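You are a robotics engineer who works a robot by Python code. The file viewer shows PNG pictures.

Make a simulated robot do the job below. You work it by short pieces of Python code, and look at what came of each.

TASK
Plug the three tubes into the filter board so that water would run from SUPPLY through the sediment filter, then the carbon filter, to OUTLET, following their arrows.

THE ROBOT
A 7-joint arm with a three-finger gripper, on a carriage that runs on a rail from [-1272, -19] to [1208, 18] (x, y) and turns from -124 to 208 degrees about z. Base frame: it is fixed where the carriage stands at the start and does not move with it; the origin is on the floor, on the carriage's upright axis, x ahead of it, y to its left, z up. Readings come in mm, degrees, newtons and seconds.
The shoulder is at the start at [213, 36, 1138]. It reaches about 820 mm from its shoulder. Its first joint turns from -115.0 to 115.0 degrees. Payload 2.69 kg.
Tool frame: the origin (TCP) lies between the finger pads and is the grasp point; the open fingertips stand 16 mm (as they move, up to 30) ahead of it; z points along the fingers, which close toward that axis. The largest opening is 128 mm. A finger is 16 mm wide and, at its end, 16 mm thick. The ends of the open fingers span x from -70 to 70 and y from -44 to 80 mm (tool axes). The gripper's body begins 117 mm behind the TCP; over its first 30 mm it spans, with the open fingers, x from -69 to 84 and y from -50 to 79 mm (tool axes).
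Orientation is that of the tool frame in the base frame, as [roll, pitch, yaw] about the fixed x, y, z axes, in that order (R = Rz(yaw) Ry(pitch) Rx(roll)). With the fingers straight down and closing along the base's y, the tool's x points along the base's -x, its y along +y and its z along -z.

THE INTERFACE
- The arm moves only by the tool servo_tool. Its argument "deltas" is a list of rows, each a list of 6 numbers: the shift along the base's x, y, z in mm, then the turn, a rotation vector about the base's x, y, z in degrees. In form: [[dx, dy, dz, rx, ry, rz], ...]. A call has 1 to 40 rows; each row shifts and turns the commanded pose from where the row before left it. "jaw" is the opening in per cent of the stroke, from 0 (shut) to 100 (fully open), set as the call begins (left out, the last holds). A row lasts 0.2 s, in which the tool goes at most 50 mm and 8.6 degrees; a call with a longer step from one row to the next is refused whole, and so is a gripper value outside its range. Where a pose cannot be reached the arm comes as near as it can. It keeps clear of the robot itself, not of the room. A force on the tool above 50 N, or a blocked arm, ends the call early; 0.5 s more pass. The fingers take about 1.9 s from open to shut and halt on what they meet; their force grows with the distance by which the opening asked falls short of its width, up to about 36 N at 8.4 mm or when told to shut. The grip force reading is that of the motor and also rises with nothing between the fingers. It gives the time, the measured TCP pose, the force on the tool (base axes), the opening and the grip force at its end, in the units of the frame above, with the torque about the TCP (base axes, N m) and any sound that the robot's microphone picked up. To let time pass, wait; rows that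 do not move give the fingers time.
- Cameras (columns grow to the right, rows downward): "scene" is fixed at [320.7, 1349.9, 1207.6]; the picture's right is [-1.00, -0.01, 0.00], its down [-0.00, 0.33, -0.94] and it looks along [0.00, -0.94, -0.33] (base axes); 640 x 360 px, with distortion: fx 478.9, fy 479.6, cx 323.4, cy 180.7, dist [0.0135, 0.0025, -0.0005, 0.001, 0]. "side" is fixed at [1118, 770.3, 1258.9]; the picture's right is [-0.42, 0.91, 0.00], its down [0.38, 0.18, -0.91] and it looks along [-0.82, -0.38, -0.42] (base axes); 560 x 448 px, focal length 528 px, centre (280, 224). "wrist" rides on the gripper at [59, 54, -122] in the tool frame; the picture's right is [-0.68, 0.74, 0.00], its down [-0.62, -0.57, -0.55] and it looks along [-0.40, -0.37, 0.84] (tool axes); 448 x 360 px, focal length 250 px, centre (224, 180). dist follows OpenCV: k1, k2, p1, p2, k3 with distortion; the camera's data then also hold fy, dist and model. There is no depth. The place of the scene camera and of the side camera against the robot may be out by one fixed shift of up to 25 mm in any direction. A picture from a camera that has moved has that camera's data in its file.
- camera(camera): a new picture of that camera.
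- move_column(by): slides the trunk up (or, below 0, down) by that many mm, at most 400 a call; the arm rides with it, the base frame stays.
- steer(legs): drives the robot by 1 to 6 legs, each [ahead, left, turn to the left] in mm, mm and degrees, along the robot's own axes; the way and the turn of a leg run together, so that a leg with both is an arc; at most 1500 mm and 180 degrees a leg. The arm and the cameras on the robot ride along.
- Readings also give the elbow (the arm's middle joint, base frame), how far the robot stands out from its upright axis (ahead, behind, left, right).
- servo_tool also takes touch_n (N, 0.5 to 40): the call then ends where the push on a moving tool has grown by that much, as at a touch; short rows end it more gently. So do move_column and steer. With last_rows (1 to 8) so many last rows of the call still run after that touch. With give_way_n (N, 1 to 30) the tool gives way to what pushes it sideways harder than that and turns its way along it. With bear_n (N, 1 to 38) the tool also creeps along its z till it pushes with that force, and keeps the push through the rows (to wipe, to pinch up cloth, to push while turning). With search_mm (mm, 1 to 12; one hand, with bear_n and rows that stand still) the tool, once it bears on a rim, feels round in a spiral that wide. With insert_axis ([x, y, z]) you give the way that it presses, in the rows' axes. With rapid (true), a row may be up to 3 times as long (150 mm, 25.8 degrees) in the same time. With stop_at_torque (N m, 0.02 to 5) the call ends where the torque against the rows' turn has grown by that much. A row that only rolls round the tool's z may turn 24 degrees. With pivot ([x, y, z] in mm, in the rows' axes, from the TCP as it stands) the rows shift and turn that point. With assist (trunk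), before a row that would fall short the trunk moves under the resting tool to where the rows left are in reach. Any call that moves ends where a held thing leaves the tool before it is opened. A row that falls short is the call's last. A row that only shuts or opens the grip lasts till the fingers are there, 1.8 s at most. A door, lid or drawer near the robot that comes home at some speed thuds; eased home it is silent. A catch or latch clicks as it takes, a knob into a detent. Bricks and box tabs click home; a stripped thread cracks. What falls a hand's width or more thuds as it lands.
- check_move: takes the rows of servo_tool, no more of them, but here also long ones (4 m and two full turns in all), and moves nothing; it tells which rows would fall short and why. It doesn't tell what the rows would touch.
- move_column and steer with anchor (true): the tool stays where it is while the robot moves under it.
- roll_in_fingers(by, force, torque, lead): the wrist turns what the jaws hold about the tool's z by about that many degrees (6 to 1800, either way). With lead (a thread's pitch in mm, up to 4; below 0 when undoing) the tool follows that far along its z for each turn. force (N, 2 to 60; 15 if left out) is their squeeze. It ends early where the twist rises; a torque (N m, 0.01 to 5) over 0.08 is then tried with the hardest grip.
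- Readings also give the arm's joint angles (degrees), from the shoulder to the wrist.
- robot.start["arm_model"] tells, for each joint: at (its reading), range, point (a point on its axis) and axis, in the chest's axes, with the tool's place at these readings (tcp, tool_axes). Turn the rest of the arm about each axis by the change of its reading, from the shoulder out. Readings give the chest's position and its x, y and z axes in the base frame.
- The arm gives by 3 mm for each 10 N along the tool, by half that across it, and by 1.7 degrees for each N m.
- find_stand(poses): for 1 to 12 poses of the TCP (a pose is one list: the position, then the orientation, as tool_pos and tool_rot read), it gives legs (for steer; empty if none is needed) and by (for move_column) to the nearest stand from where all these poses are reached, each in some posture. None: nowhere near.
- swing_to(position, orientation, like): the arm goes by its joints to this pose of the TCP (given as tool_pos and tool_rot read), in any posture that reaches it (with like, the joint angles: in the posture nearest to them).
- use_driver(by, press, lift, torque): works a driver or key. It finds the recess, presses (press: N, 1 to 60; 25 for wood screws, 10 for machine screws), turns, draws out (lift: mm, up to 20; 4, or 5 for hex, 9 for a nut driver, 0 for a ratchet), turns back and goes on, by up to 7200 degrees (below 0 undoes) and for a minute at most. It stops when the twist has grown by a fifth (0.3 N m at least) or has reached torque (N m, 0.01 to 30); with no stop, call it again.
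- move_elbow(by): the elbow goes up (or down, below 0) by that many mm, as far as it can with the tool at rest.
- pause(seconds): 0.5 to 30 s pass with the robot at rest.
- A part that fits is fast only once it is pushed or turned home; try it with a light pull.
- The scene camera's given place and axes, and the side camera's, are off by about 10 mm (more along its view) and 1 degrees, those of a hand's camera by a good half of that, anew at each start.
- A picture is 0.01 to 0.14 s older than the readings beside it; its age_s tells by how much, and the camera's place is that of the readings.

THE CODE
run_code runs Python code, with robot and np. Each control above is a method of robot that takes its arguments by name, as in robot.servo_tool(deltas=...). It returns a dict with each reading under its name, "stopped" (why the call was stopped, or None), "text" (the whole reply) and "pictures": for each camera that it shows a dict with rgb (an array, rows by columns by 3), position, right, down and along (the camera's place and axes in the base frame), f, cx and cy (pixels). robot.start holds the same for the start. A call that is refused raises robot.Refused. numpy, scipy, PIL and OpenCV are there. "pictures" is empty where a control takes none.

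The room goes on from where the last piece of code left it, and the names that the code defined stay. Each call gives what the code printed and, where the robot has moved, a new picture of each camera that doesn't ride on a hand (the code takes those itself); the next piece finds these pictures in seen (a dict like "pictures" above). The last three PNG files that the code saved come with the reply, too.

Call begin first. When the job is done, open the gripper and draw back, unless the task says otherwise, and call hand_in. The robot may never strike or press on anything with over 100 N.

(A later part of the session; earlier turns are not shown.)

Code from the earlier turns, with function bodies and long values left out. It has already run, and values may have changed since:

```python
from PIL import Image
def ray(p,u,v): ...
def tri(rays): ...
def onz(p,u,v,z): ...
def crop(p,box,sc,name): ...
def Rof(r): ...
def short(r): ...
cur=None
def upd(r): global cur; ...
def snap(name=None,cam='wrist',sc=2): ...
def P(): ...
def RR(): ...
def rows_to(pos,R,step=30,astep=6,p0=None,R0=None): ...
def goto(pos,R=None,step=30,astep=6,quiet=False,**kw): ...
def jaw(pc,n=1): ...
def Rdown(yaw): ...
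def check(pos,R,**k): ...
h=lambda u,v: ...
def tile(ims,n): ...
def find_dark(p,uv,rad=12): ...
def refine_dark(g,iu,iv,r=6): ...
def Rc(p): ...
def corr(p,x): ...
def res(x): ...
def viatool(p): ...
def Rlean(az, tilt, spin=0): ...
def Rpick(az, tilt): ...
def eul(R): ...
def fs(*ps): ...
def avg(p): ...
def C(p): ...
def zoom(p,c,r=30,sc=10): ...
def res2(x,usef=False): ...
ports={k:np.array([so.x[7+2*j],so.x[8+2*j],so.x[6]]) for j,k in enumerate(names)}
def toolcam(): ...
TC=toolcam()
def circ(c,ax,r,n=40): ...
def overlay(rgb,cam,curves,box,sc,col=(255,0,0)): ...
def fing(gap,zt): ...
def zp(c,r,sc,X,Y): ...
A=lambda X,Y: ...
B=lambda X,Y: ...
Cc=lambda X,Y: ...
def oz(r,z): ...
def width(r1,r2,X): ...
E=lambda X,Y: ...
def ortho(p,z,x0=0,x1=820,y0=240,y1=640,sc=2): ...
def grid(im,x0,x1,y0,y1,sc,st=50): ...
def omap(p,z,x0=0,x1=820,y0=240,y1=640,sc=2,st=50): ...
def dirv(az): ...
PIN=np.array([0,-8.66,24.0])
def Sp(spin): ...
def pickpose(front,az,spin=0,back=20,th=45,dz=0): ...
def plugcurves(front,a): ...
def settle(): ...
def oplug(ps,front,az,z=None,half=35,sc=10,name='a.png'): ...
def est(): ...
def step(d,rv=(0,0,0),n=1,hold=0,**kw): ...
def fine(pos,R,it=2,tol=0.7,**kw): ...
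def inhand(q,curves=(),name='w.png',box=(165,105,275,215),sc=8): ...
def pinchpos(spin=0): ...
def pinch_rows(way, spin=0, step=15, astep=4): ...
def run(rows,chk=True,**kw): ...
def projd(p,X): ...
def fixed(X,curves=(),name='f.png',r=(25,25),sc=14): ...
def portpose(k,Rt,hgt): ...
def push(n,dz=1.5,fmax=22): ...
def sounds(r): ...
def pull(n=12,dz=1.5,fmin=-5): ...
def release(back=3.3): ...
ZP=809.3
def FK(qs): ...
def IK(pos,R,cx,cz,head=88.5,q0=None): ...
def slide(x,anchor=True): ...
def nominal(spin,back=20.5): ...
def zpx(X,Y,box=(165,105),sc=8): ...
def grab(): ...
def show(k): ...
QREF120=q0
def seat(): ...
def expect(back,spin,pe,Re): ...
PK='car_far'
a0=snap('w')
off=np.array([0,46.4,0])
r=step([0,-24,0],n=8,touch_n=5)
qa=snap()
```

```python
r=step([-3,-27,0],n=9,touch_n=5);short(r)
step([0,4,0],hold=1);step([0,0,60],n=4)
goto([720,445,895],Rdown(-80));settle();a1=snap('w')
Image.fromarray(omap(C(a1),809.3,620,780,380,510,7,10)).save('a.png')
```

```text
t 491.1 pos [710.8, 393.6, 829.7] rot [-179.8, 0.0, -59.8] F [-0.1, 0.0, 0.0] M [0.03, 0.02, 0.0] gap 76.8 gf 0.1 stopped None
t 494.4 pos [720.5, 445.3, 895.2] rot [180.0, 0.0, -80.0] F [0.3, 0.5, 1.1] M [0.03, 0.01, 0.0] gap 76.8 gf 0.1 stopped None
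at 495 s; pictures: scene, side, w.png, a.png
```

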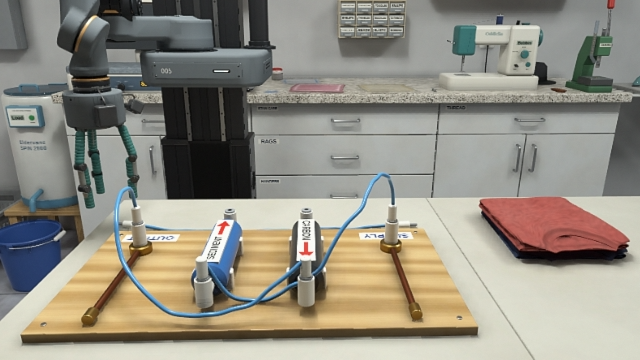

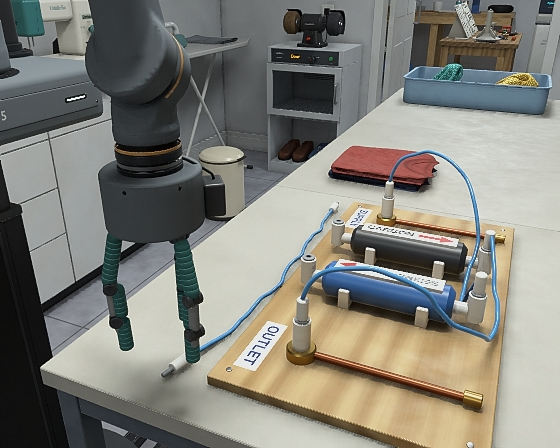

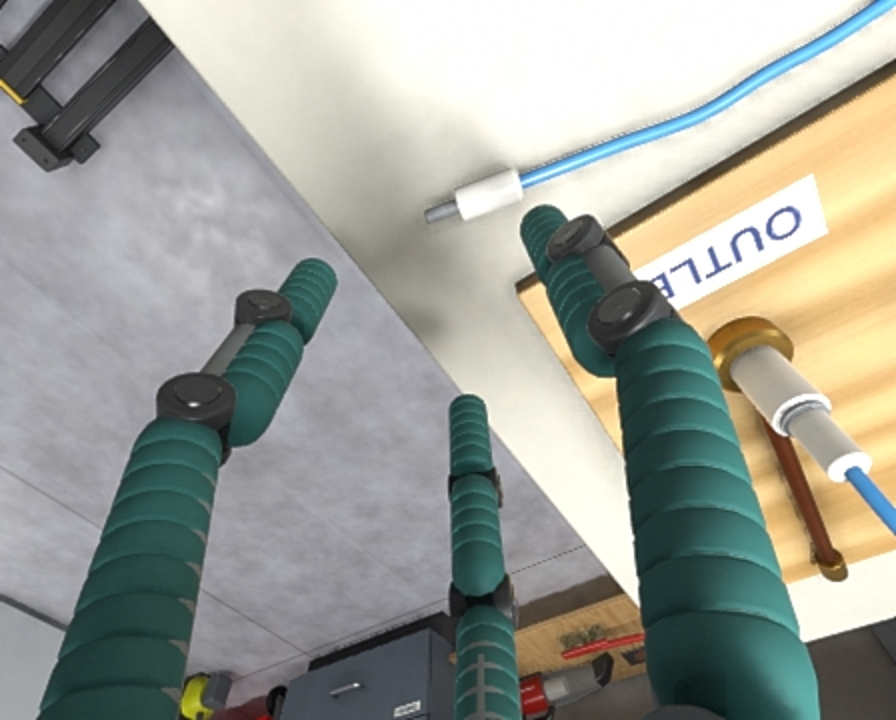

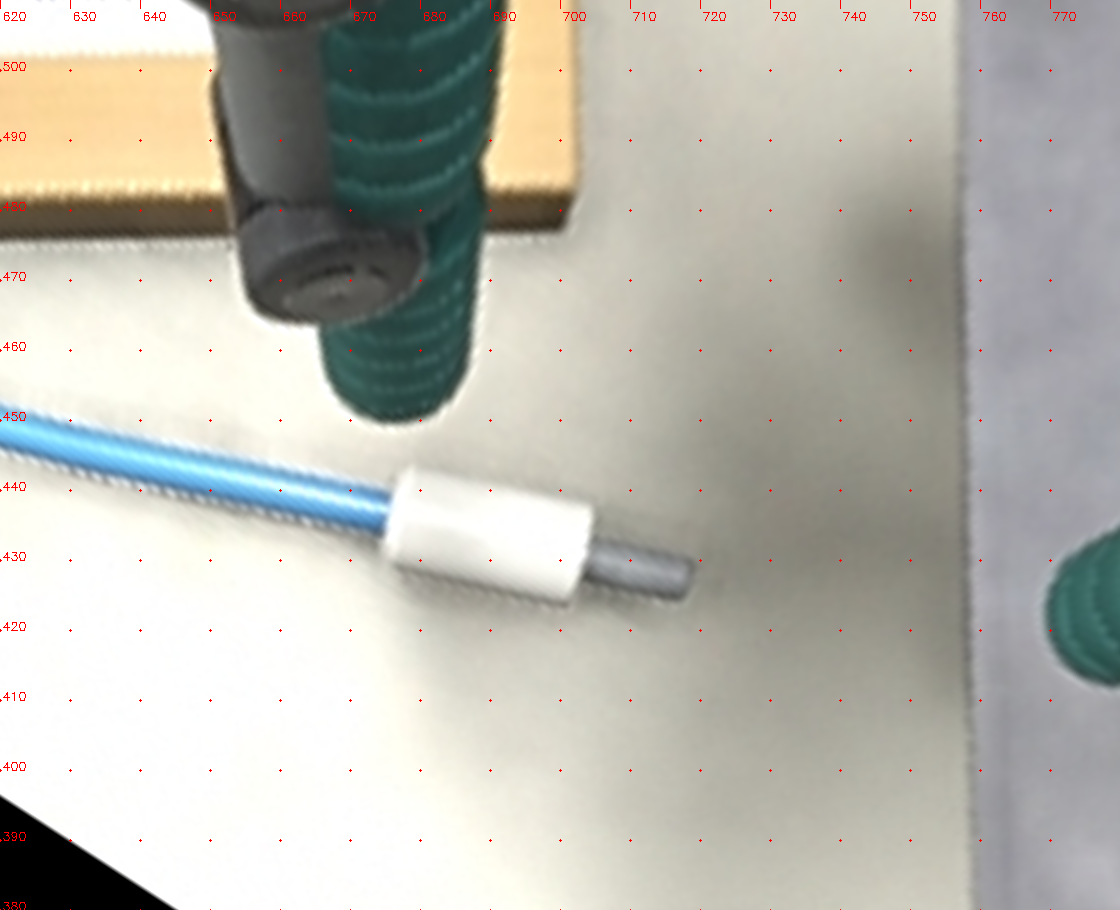

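```python
F0=[703.7,430.6];AZ=-12
oplug([a1],F0,AZ,name='b.png')
goto([700,420,950],quiet=True);jaw(21)
pp,Rp=pickpose(F0,AZ,120,back=20.0)
c=pp+Rp@Sp(120).T@PIN
r=run(pinch_rows([(c+[0,0,90],Rp),(c+[0,0,30],Rp)],spin=120,step=25,astep=5))
q=fine(pp+[0,0,13],Rp,it=3)
oplug([q],F0,AZ)
HF,HA=nominal(120,19.7)
```

```text
t 496.8 pos [699.9, 419.5, 949.0] rot [-179.9, 0.1, -79.7] F [0.0, -0.7, -0.9] M [-0.03, -0.01, 0.03] gap 26.9 gf 0.2 stopped None
t 500.3 pos [673.2, 438.9, 861.8] rot [-153.2, -37.9, -51.8] F [0.1, -1.2, -0.1] M [0.03, 0.0, 0.02] gap 26.4 gf 0.0 stopped None
  joints [22.4, -63.7, 71.9, 100.6, -49.9, 60.0, 8.2] elbow [521.3, 433.0, 1287.1]
fine err [ 0.65 -0.04  0.23] [0.01 0.21 0.1 ] F [0.1, 0.6, 0.7] None
at 502 s; pictures: scene, side, b.png, a.png
```

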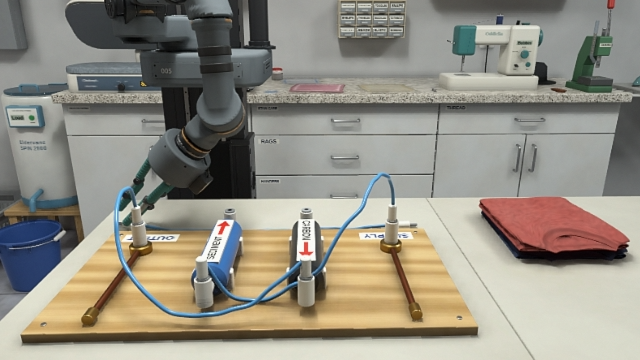

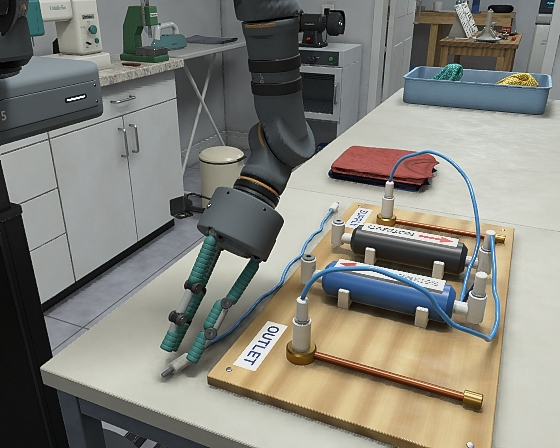

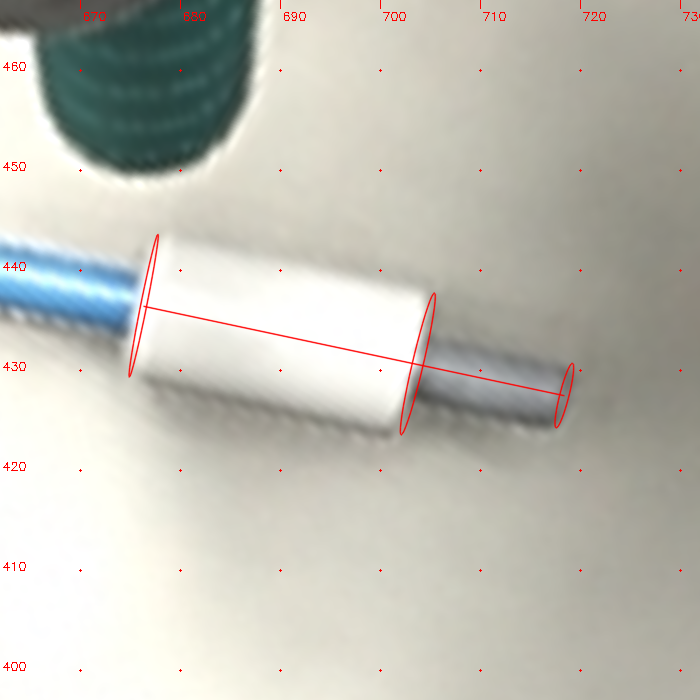

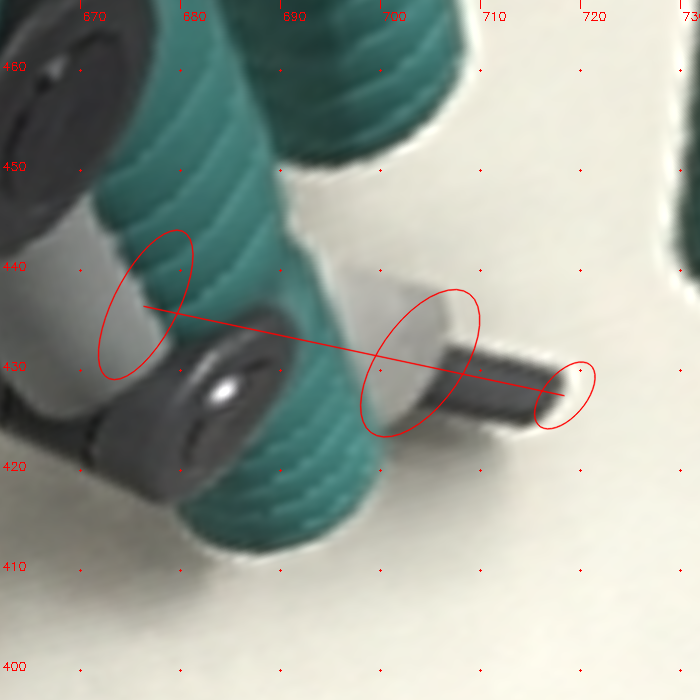

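```python
step(list(-2.3*dirv(AZ)[:2])+[-3],n=2,hold=1)
r=step([0,0,-15],n=15,touch_n=3);short(r)
step([0,0,2],hold=2)
pe,Re,q=est();print(pe,pe-pp)
Image.fromarray(np.hstack([overlay(x['rgb'],TC,plugcurves(HF,HA),(165,105,275,215),8) for x in (q,QREF120)])).save('w.png')
```

```text
t 505.7 pos [672.2, 436.8, 833.4] rot [-153.7, -37.6, -51.0] F [0.3, -0.4, -0.3] M [0.02, 0.01, -0.02] gap 26.4 gf 0.0 stopped stopped in row 12: the force on the tool changed by as much as was asked; the commanded pose now lies on the row's line, as far along as the tool got
[672.71 436.43 836.2 ] [-0.82 -0.58  3.81]
at 506 s; pictures: scene, side, w.png
```

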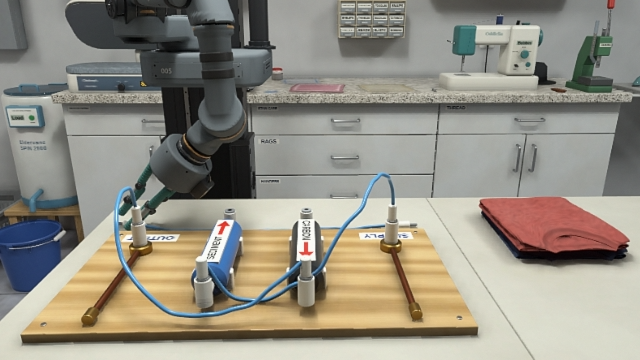

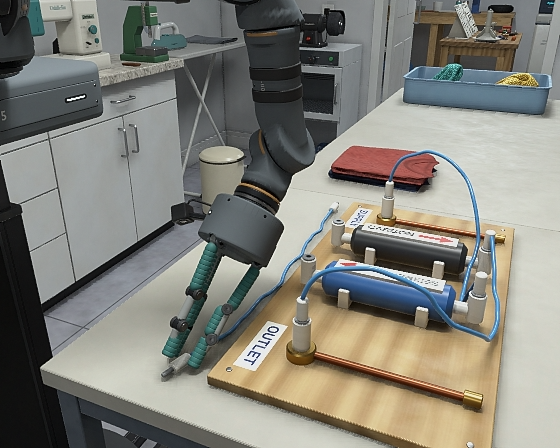

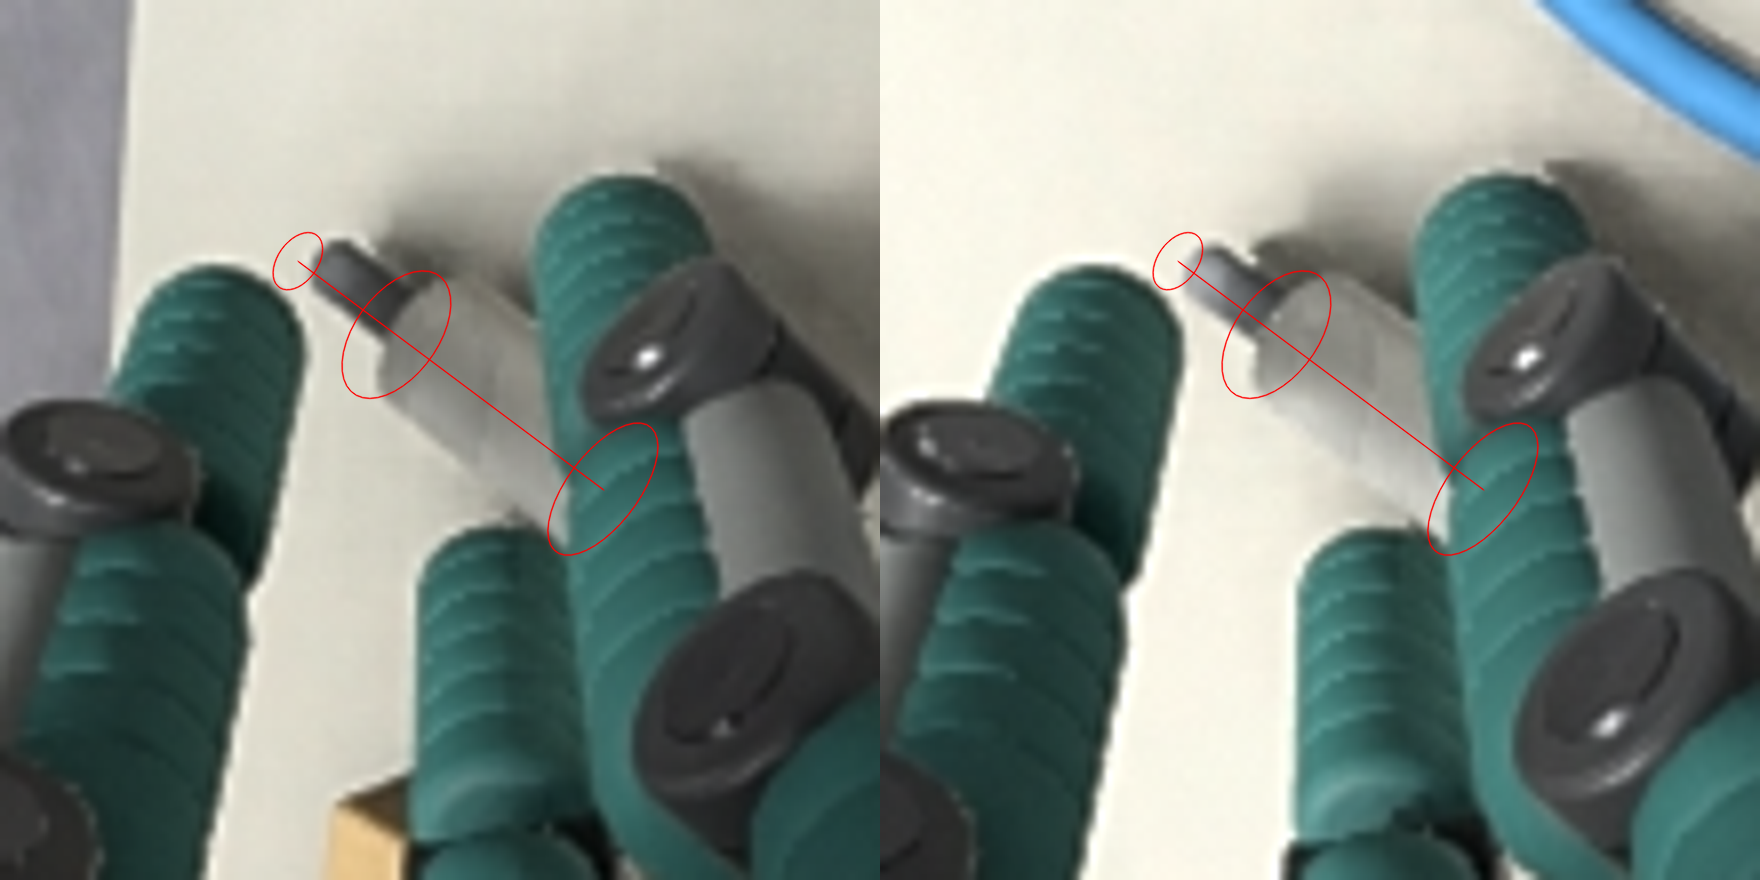

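```python
d=onz(C(q),*zpx(331,261),ZP)-onz(C(q),*zpx(324,265),ZP)-0.4*dirv(AZ);print(d)
step([d[0],d[1],0],n=1,hold=2)
grab();step([0,0,0],n=3)
r=step([0,0,15],n=5,hold=2);short(r);qa=snap()
PK='sed_near';Ri=Rlean(0,45)@Sp(120)
r=run(pinch_rows([([650,420,900],Rp),([590,410,970],Rlean(-5,0)@Sp(120))],spin=120))
r=run(pinch_rows([([540,420,990],Ri)],spin=120));q=snap()
Image.fromarray(np.hstack([overlay(x['rgb'],TC,plugcurves(HF,HA),(165,105,275,215),8) for x in (qa,q)])).save('w.png')
```

```text
[-1.31 -0.6   0.  ]
t 507.8 pos [671.0, 436.2, 835.6] rot [-153.2, -37.8, -51.2] F [0.1, 0.3, 0.2] M [0.02, -0.04, -0.02] gap 22.7 gf 0.0 stopped None
t 510.3 pos [671.0, 437.3, 833.3] rot [-153.2, -37.8, -51.2] F [0.0, 0.7, 0.0] M [0.0, 0.0, 0.0] gap 22.2 gf 0.1 stopped stopped in row 10: the force on the tool changed by as much as was asked; the commanded pose now lies on the row's line, as far along as the tool got
t 511.1 pos [671.0, 436.7, 832.0] rot [-153.3, -37.9, -51.3] F [-1.5, 0.6, 2.5] M [-0.02, -0.02, -0.05] gap 22.2 gf 0.1 stopped None
t 512.5 pos [670.0, 436.6, 830.9] rot [-153.3, -37.9, -51.3] F [-0.3, -0.1, 0.9] M [0.0, -0.01, -0.02] gap 19.7 gf 12.5 stopped None
t 513.3 pos [670.0, 436.6, 830.9] rot [-153.3, -37.9, -51.3] F [0.3, 0.1, -1.0] M [-0.01, -0.01, -0.03] gap 18.9 gf 36.1 stopped None
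t 515.5 pos [670.8, 437.1, 846.9] rot [-153.3, -37.9, -51.3] F [-0.2, 0.5, 0.9] M [-0.02, -0.02, 0.03] gap 18.9 gf 36.2 stopped None
t 519.7 pos [598.0, 407.4, 995.4] rot [179.9, 0.2, -35.2] F [-0.1, -0.5, -1.1] M [0.0, 0.0, -0.01] gap 18.9 gf 35.8 stopped None
  joints [41.5, -76.3, 24.0, 134.5, -5.8, 24.7, -28.2] elbow [665.4, 310.6, 1479.1]
t 522.6 pos [564.2, 420.8, 999.9] rot [153.7, 37.8, -39.0] F [0.9, -0.2, 0.0] M [-0.01, -0.02, -0.03] gap 18.9 gf 36.0 stopped None
  joints [87.2, -94.4, 46.3, 112.7, 61.1, 54.1, -135.4] elbow [772.9, 306.4, 1402.8]
at 523 s; pictures: scene, side, w.png
```

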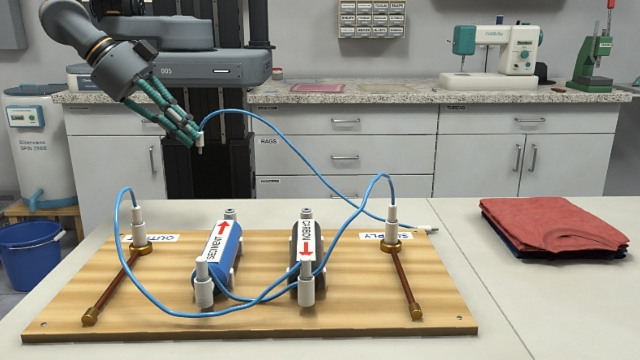

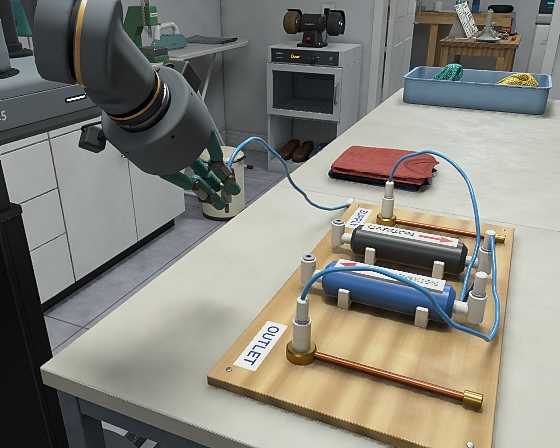

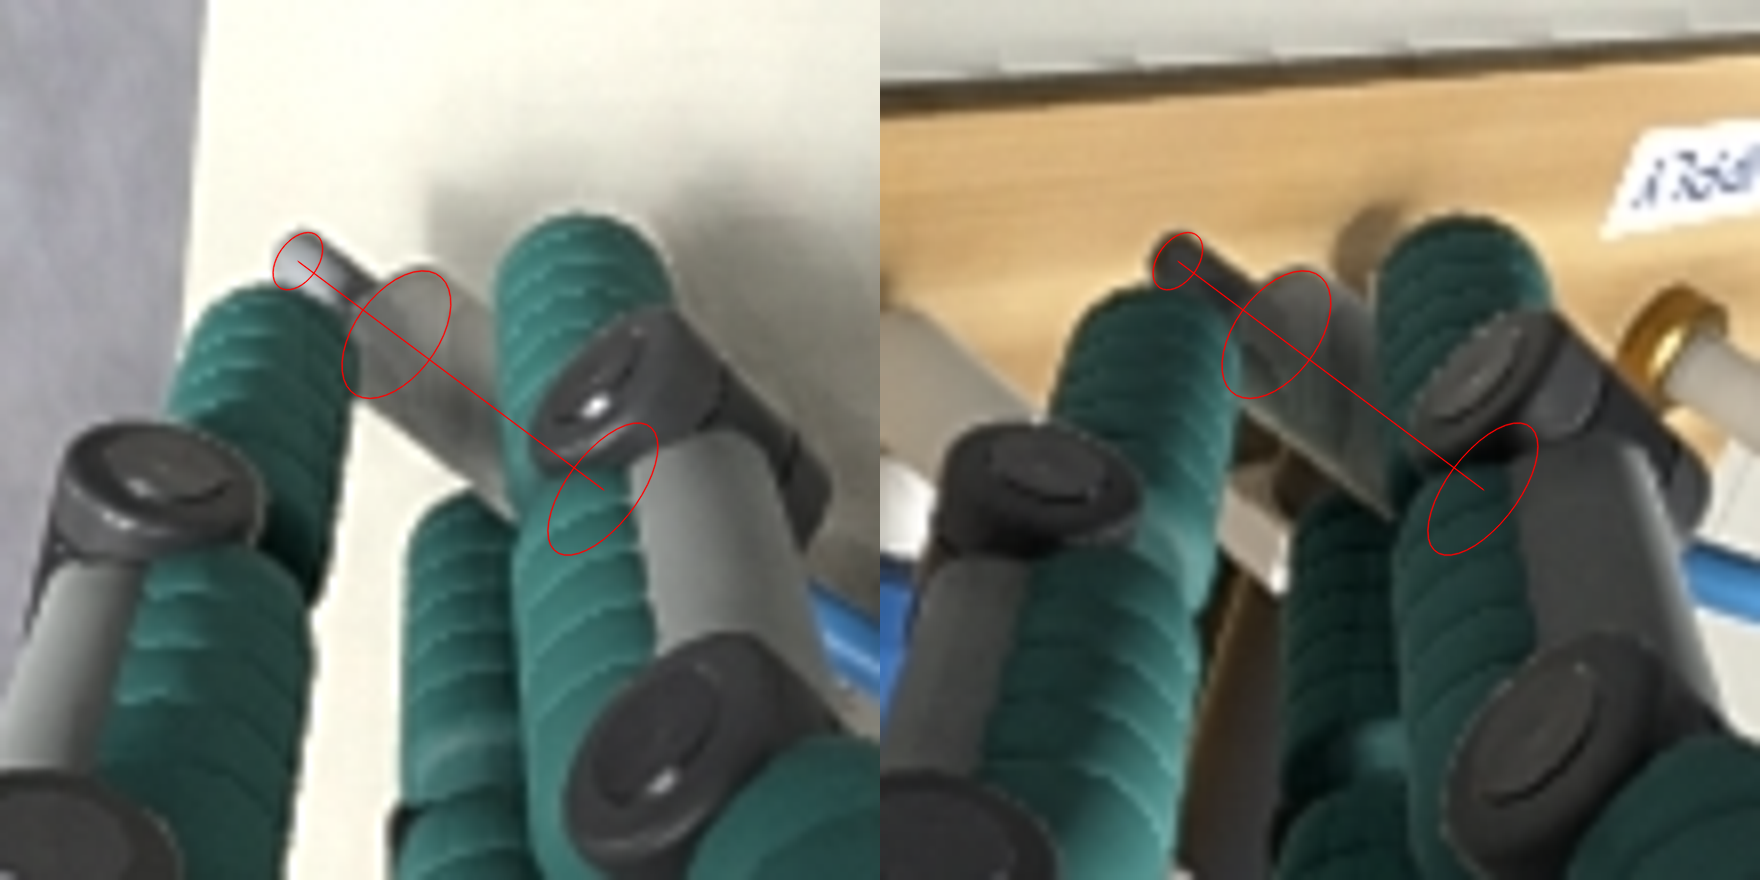

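```python
Ri=Rlean(5,45)@Sp(120)
r=run(pinch_rows([([550,515,1000],Ri),(ports[PK]+[0,0,80],Ri)],spin=120,step=10))
b1=snap(cam='scene');b2=snap(cam='side')
Image.fromarray(np.hstack([b1['rgb'],b2['rgb'][:360]])).save('a.png')
q=fine(portpose(PK,Ri,6),Ri,it=2)
show(PK)
```

```text
t 527.4 pos [494.2, 517.5, 964.0] rot [153.5, 37.7, -34.1] F [0.3, 0.7, 0.3] M [0.01, -0.01, -0.01] gap 18.9 gf 36.4 stopped None
  joints [65.0, -79.3, 59.6, 90.3, 53.7, 56.7, -123.5] elbow [723.8, 390.0, 1345.5]
fine err [ 0.63  0.14 -0.1 ] [-0.05 -0.08  0.03] F [0.5, 0.8, -0.1] None
front rel. port [ 0.63  0.09 20.87] tip [0.65 0.08 5.87] F [0.5, 0.8, -0.1]
at 530 s; pictures: scene, side, a.png, w.png, f.png
```

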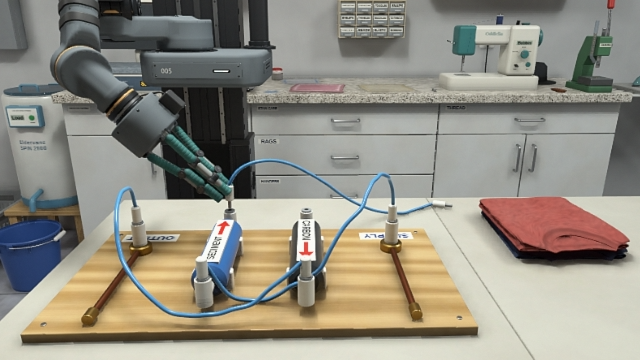

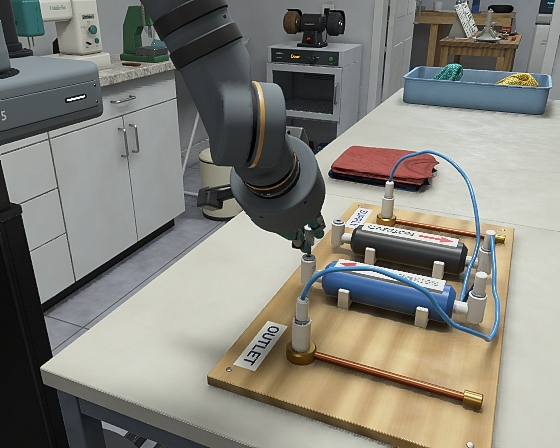

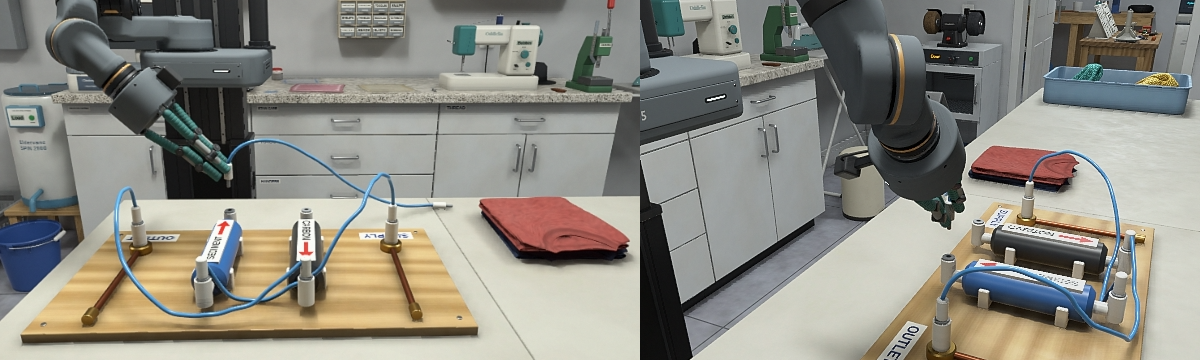

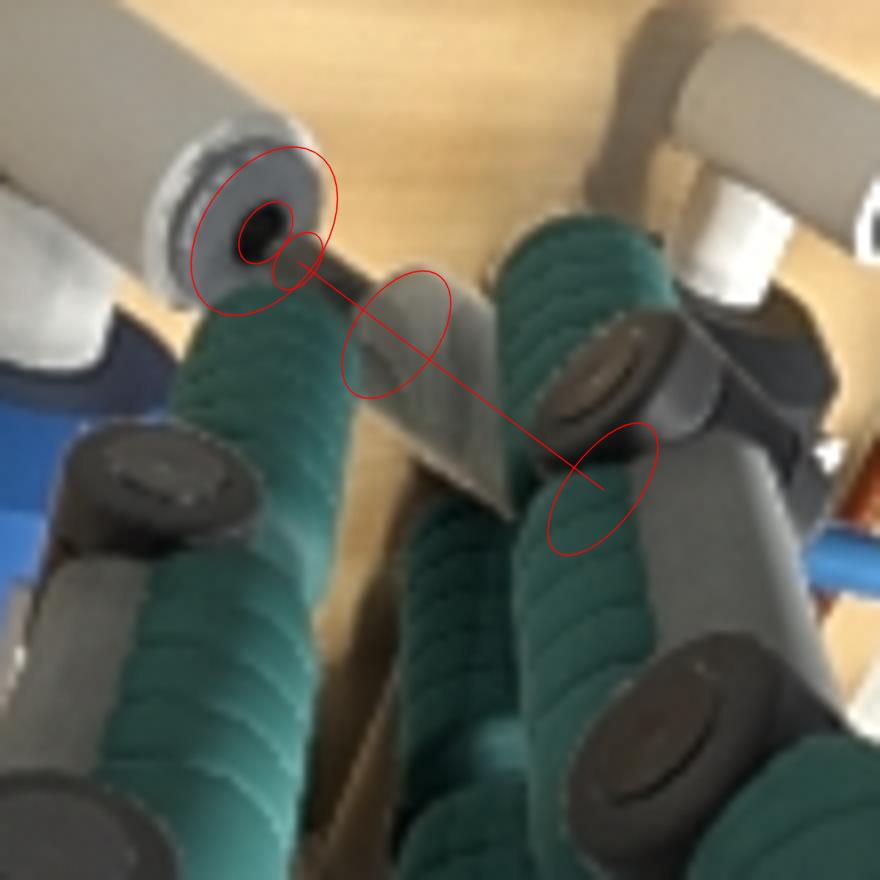

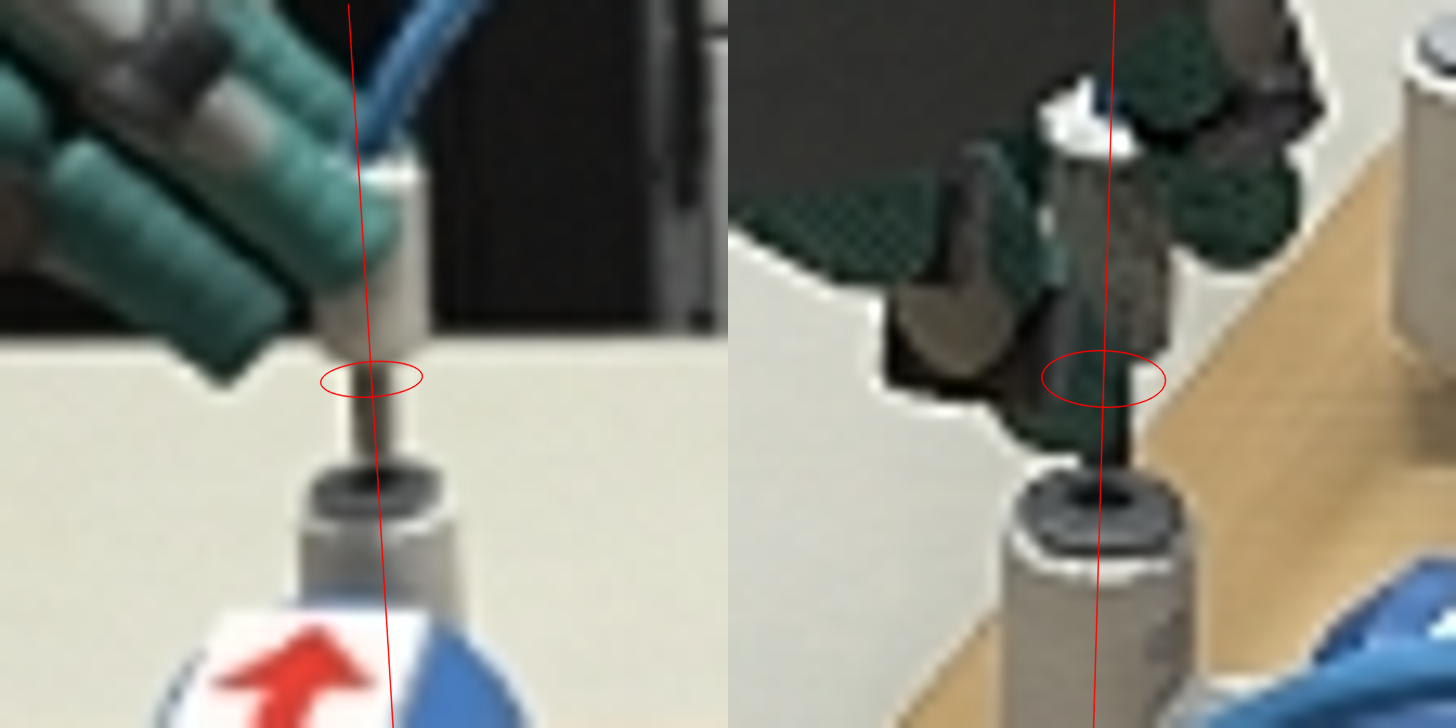

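```python
step([0,-0.3,-2],n=2,hold=1)
print(seat());show(PK)
```

```text
t 532.6 pos [492.9, 519.8, 918.5] rot [153.5, 37.7, -34.3] F [0.4, 0.1, -0.8] M [0.0, -0.04, 0.01] gap 18.9 gf 35.9 stopped stopped in row 6: the force on the tool changed by as much as was asked; the commanded pose now lies on the row's line, as far along as the tool got
0 front [-0.31  0.14 13.58] F [1.21, -0.3, 1.64] M [0.02, 0.03, -0.03] gap 18.9 [] None
1 front [-0.92  0.7  13.32] F [-0.02, 0.57, 1.82] M [0.01, 0.02, 0.01] gap 18.9 [] None
2 front [-0.31  0.43 11.66] F [-0.15, 0.14, 3.0] M [0.01, 0.06, 0.05] gap 18.9 [] None
3 front [-0.68  0.72 11.5 ] F [0.12, 0.09, 4.25] M [-0.01, 0.1, -0.02] gap 18.9 [] None
4 front [-0.41  0.63  8.24] F [-0.23, 0.19, 2.93] M [0.01, 0.07, 0.02] gap 18.9 [] None
0 front [0.36 0.93 7.23] F [0.11, -0.66, 3.31] M [-0.01, 0.08, 0.02] gap 18.9 [] None
1 front [-0.23  0.81  6.89] F [0.63, -0.69, 6.09] M [-0.03, 0.11, 0.01] gap 18.9 [] None
2 front [-0.56  0.5   6.14] F [0.5, -0.87, 7.53] M [-0.02, 0.17, 0.03] gap 18.9 [] None
3 front [-0.83  0.77  5.68] F [0.91, -0.83, 9.72] M [-0.03, 0.22, 0.05] gap 18.9 [] None
4 front [-0.9   0.74  5.44] F [1.97, -1.28, 10.91] M [-0.07, 0.19, 0.03] gap 18.9 [] None
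5 front [-0.48  1.12  4.62] F [1.7, -1.62, 13.36] M [-0.09, 0.26, 0.04] gap 18.9 [] None
6 front [-0.45 -0.21  4.33] F [2.31, -1.14, 12.64] M [-0.1, 0.22, 0.04] gap 18.9 [] None
7 front [0.24 0.05 1.  ] F [2.73, -0.97, 11.69] M [-0.07, 0.2, 0.03] gap 18.9 ['heard: snap'] None
0 front [0.42 0.89 1.23] F [2.27, -0.59, 14.14] M [-0.1, 0.3, 0.03] gap 18.9 [] None
up 0 front [0.34 0.94 1.22] F [2.61, -1.5, 12.68] gap 18.9 [] None
up 1 front [-0.42  0.21  1.29] F [1.34, -1.03, 7.96] gap 18.9 [] None
up 2 front [-0.05  0.13  1.07] F [0.44, -0.64, 4.06] gap 18.9 [] None
up 3 front [0.42 0.4  1.17] F [0.02, 0.04, 2.45] gap 18.9 [] None
up 4 front [ 0.61 -0.09  1.02] F [0.0, 0.53, -2.59] gap 18.9 [] None
up 5 front [0.44 0.52 0.82] F [0.86, -0.23, -6.34] gap 18.9 [] None
True
front rel. port [0.44 0.52 0.82] tip [  0.42   0.49 -14.18] F [1.7, -0.9, -6.7]
at 551 s; pictures: scene, side, w.png, f.png
```

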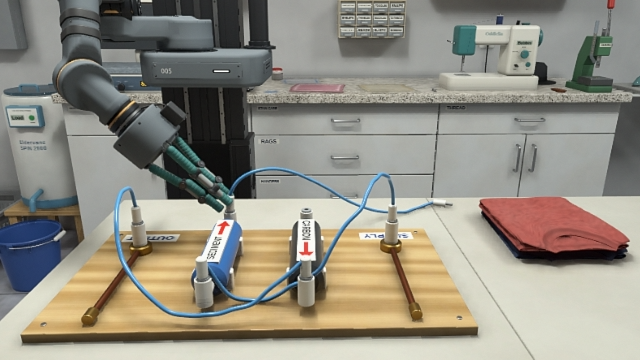

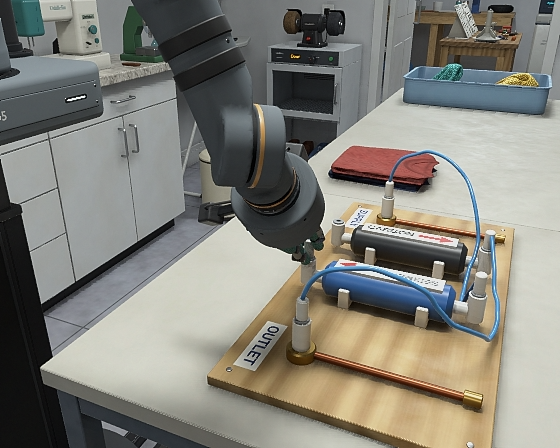

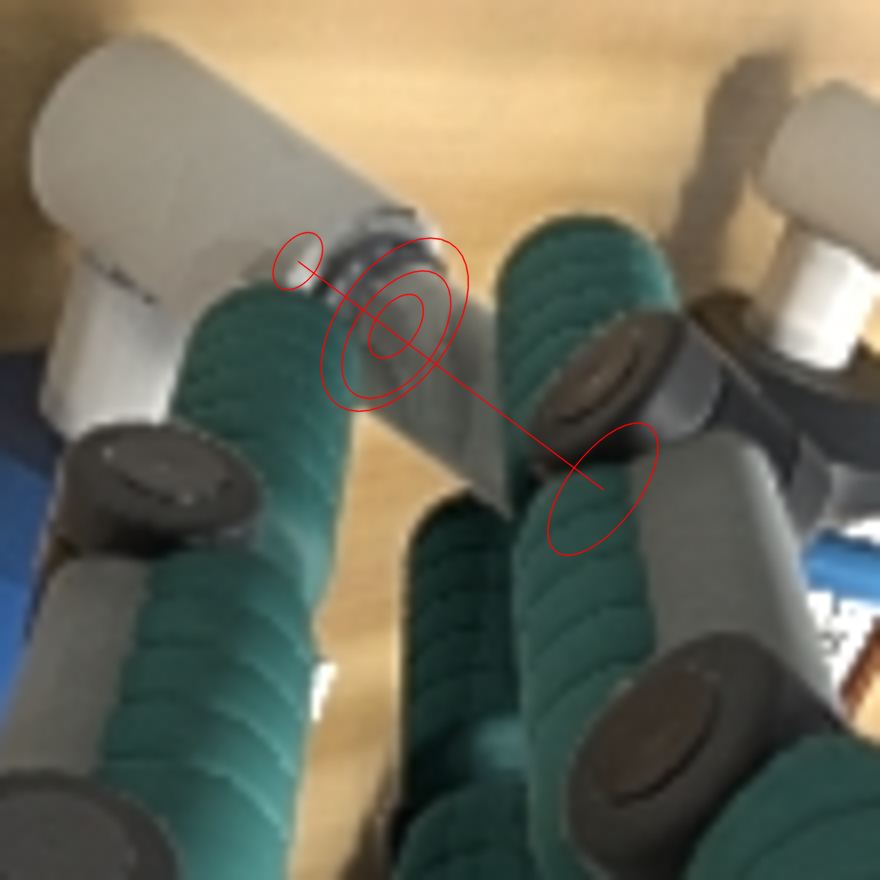

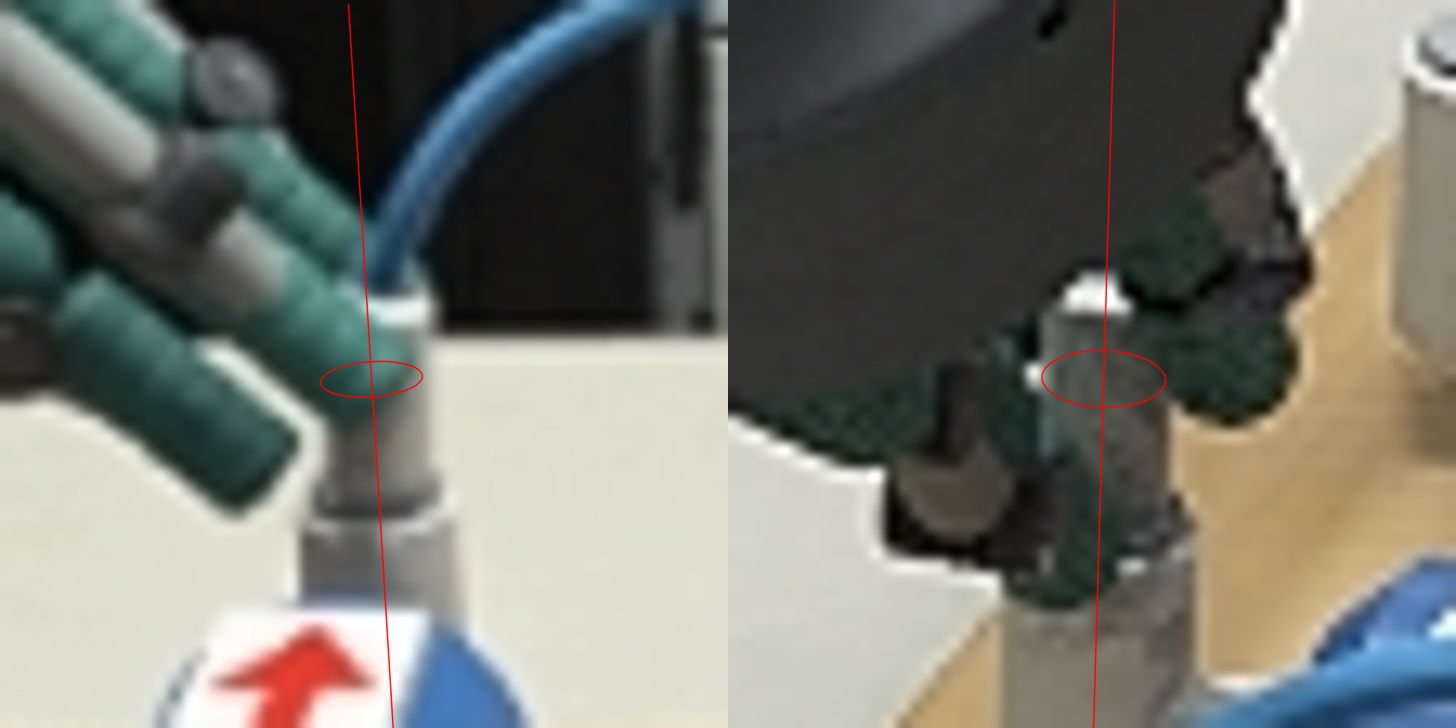

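```python
release(2.7)
step([0,0,90],n=4)
r=run(pinch_rows([([540,470,1060],Rdown(-60)),([480,420,1060],Rdown(-110))],step=25,astep=5))
slide(380,anchor=False)
jaw(60)
goto([90,350,1020],Rdown(-110),quiet=True)
goto([70,340,900],Rdown(-110));settle();a1=snap('w')
Image.fromarray(omap(C(a1),809.3,-30,150,250,400,6,10)).save('a.png')
```

```text
t 551.9 pos [494.2, 518.4, 904.2] rot [153.2, 37.8, -34.3] F [3.0, -1.6, -3.1] M [-0.05, -0.13, 0.04] gap 18.9 gf 35.8 stopped None
t 553.5 pos [494.0, 518.6, 904.3] rot [153.2, 37.8, -34.2] F [0.1, -1.0, -0.5] M [0.02, 0.0, 0.04] gap 30.8 gf 0.1 stopped None
t 556.0 pos [529.6, 521.2, 939.9] rot [153.2, 37.8, -34.3] F [0.3, 0.1, -0.2] M [-0.01, -0.01, 0.01] gap 30.8 gf 0.1 stopped None
t 562.1 pos [471.7, 422.7, 1083.2] rot [-180.0, 0.5, -110.2] F [0.3, 0.5, 0.0] M [0.03, -0.01, -0.01] gap 30.8 gf 0.1 stopped None
  joints [28.7, -79.1, 19.6, 111.5, -15.7, 57.1, 54.4] elbow [623.7, 292.2, 1488.8]
t 564.3 pos [219.7, 418.9, 1083.9] rot [-180.0, 0.4, -110.0] F [1.5, -1.2, 0.5] M [-0.02, -0.04, 0.0] gap 30.8 gf 0.1 stopped None
[386.3, 7.5, 88.9] [28.8, -79.1, 19.6, 111.4, -15.7, 57.1, 54.1]
t 565.2 pos [219.6, 419.0, 1083.9] rot [179.9, 0.4, -110.0] F [-0.2, -0.4, 0.4] M [-0.02, 0.0, -0.01] gap 76.4 gf 0.4 stopped None
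t 568.5 pos [71.4, 339.8, 899.4] rot [-179.9, -0.1, -110.0] F [-0.1, -0.1, -0.3] M [0.0, 0.01, 0.05] gap 76.4 gf 0.1 stopped None
at 569 s; pictures: scene, side, w.png, a.png
```

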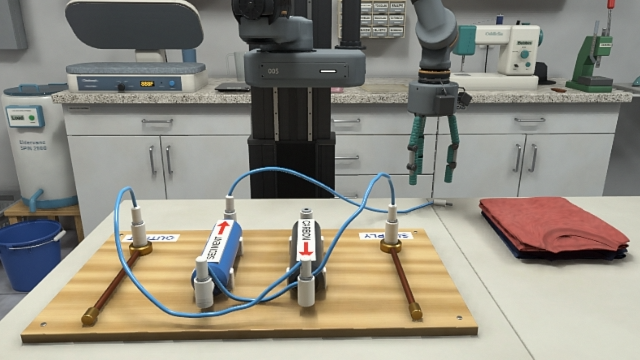

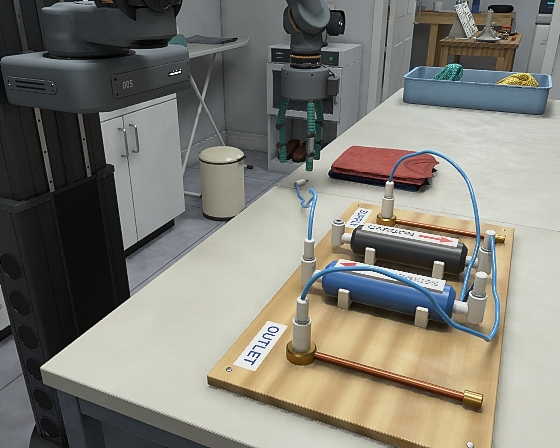

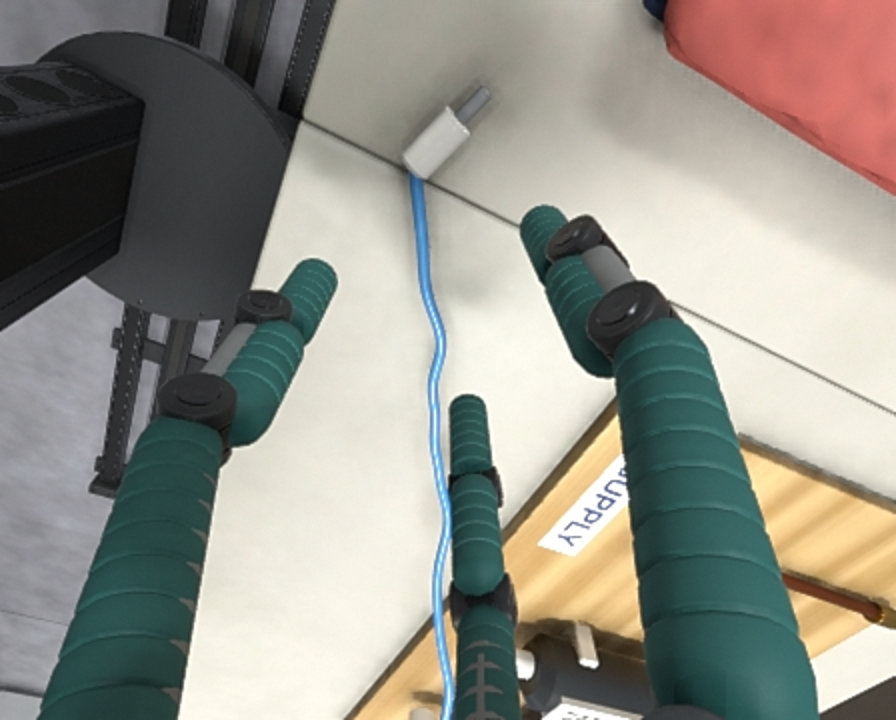

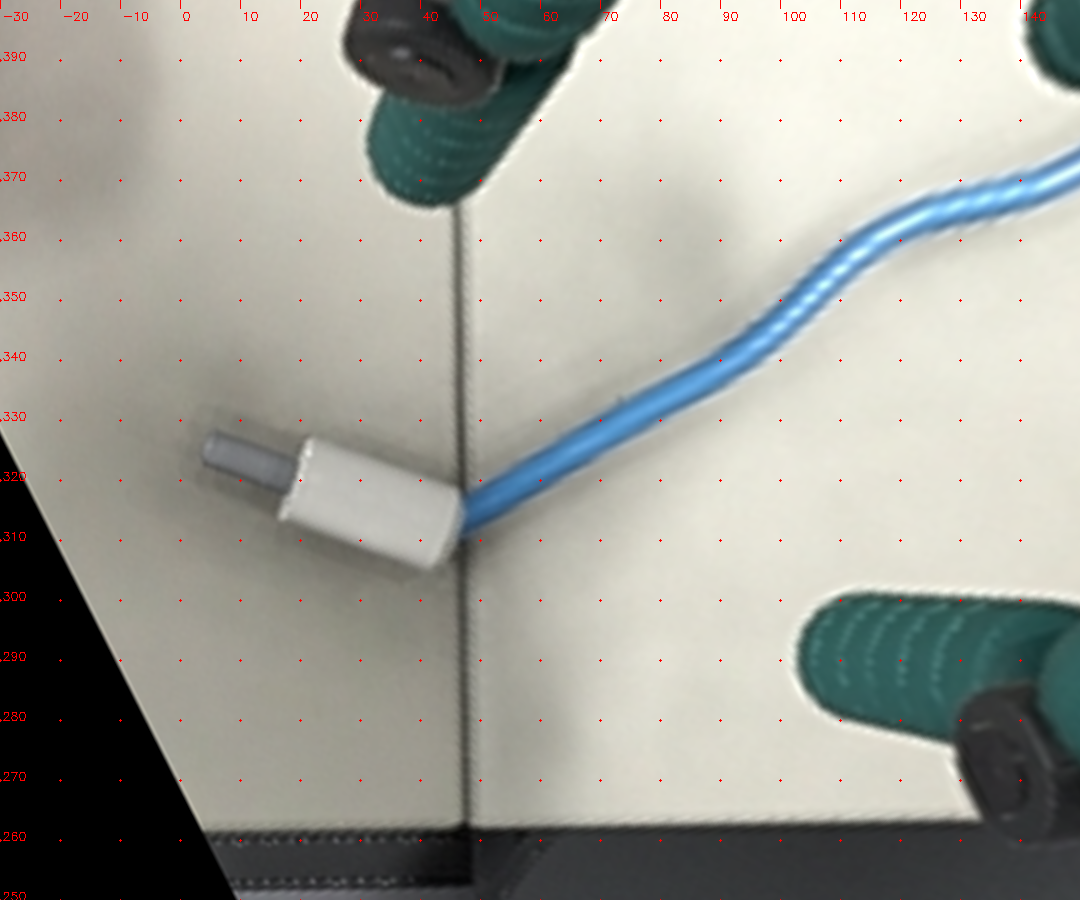

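```python
F0=[19,320.3];AZ=162
oplug([a1],F0,AZ,name='b.png')
cz=cur['chest position'][2]
pp,Rp=pickpose(F0,AZ,0,back=20.3)
print(IK(pp,Rp,550,cz),IK(ports['car_near']+[-22,0,35],Rlean(190,45),550,cz))
goto([90,340,950],quiet=True);jaw(21)
slide(550)
c=pp+Rp@PIN
r=run(pinch_rows([(c+[0,0,100],Rp),(c+[0,0,30],Rp)],spin=0,step=25,astep=5))
if r is not None:
    q=fine(pp+[0,0,13],Rp,it=3)
    oplug([q],F0,AZ)
HF,HA=nominal(0,20.3)
```

```text
(array([  58.31, -135.  ,   92.37,   45.95,  164.  ,    2.69,  -73.08]), np.float64(6.712677771461815)) (array([-37.66, -14.31,  74.07,  71.13, -59.11,  84.75,  38.21]), np.float64(0.013362523709253067))
  !! off by 2.8 0.1 None
t 570.7 pos [87.5, 341.4, 950.3] rot [-179.8, 0.0, -110.0] F [0.4, 0.2, -0.3] M [-0.02, 0.0, 0.0] gap 26.5 gf 0.1 stopped None
t 574.6 pos [88.6, 339.6, 950.1] rot [-179.8, 0.0, -110.0] F [0.0, -1.2, -0.3] M [0.0, 0.01, -0.03] gap 26.6 gf 0.2 stopped None
[549.2, 10.6, 88.7] [-10.5, -65.8, 55.6, 76.4, -14.9, 56.3, 80.0]
t 578.8 pos [50.0, 309.6, 863.0] rot [134.9, -0.2, -108.0] F [-0.3, 0.0, 0.1] M [-0.02, 0.03, 0.02] gap 26.6 gf 0.1 stopped None
  joints [-18.9, -65.7, 70.1, 122.0, 27.6, -67.0, 111.3] elbow [225.6, 250.8, 1295.2]
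fine err [ 0.37 -0.43 -1.36] [ 0.16  0.01 -0.  ] F [-0.4, -0.3, -0.1] None
at 581 s; pictures: scene, side, b.png, a.png
```

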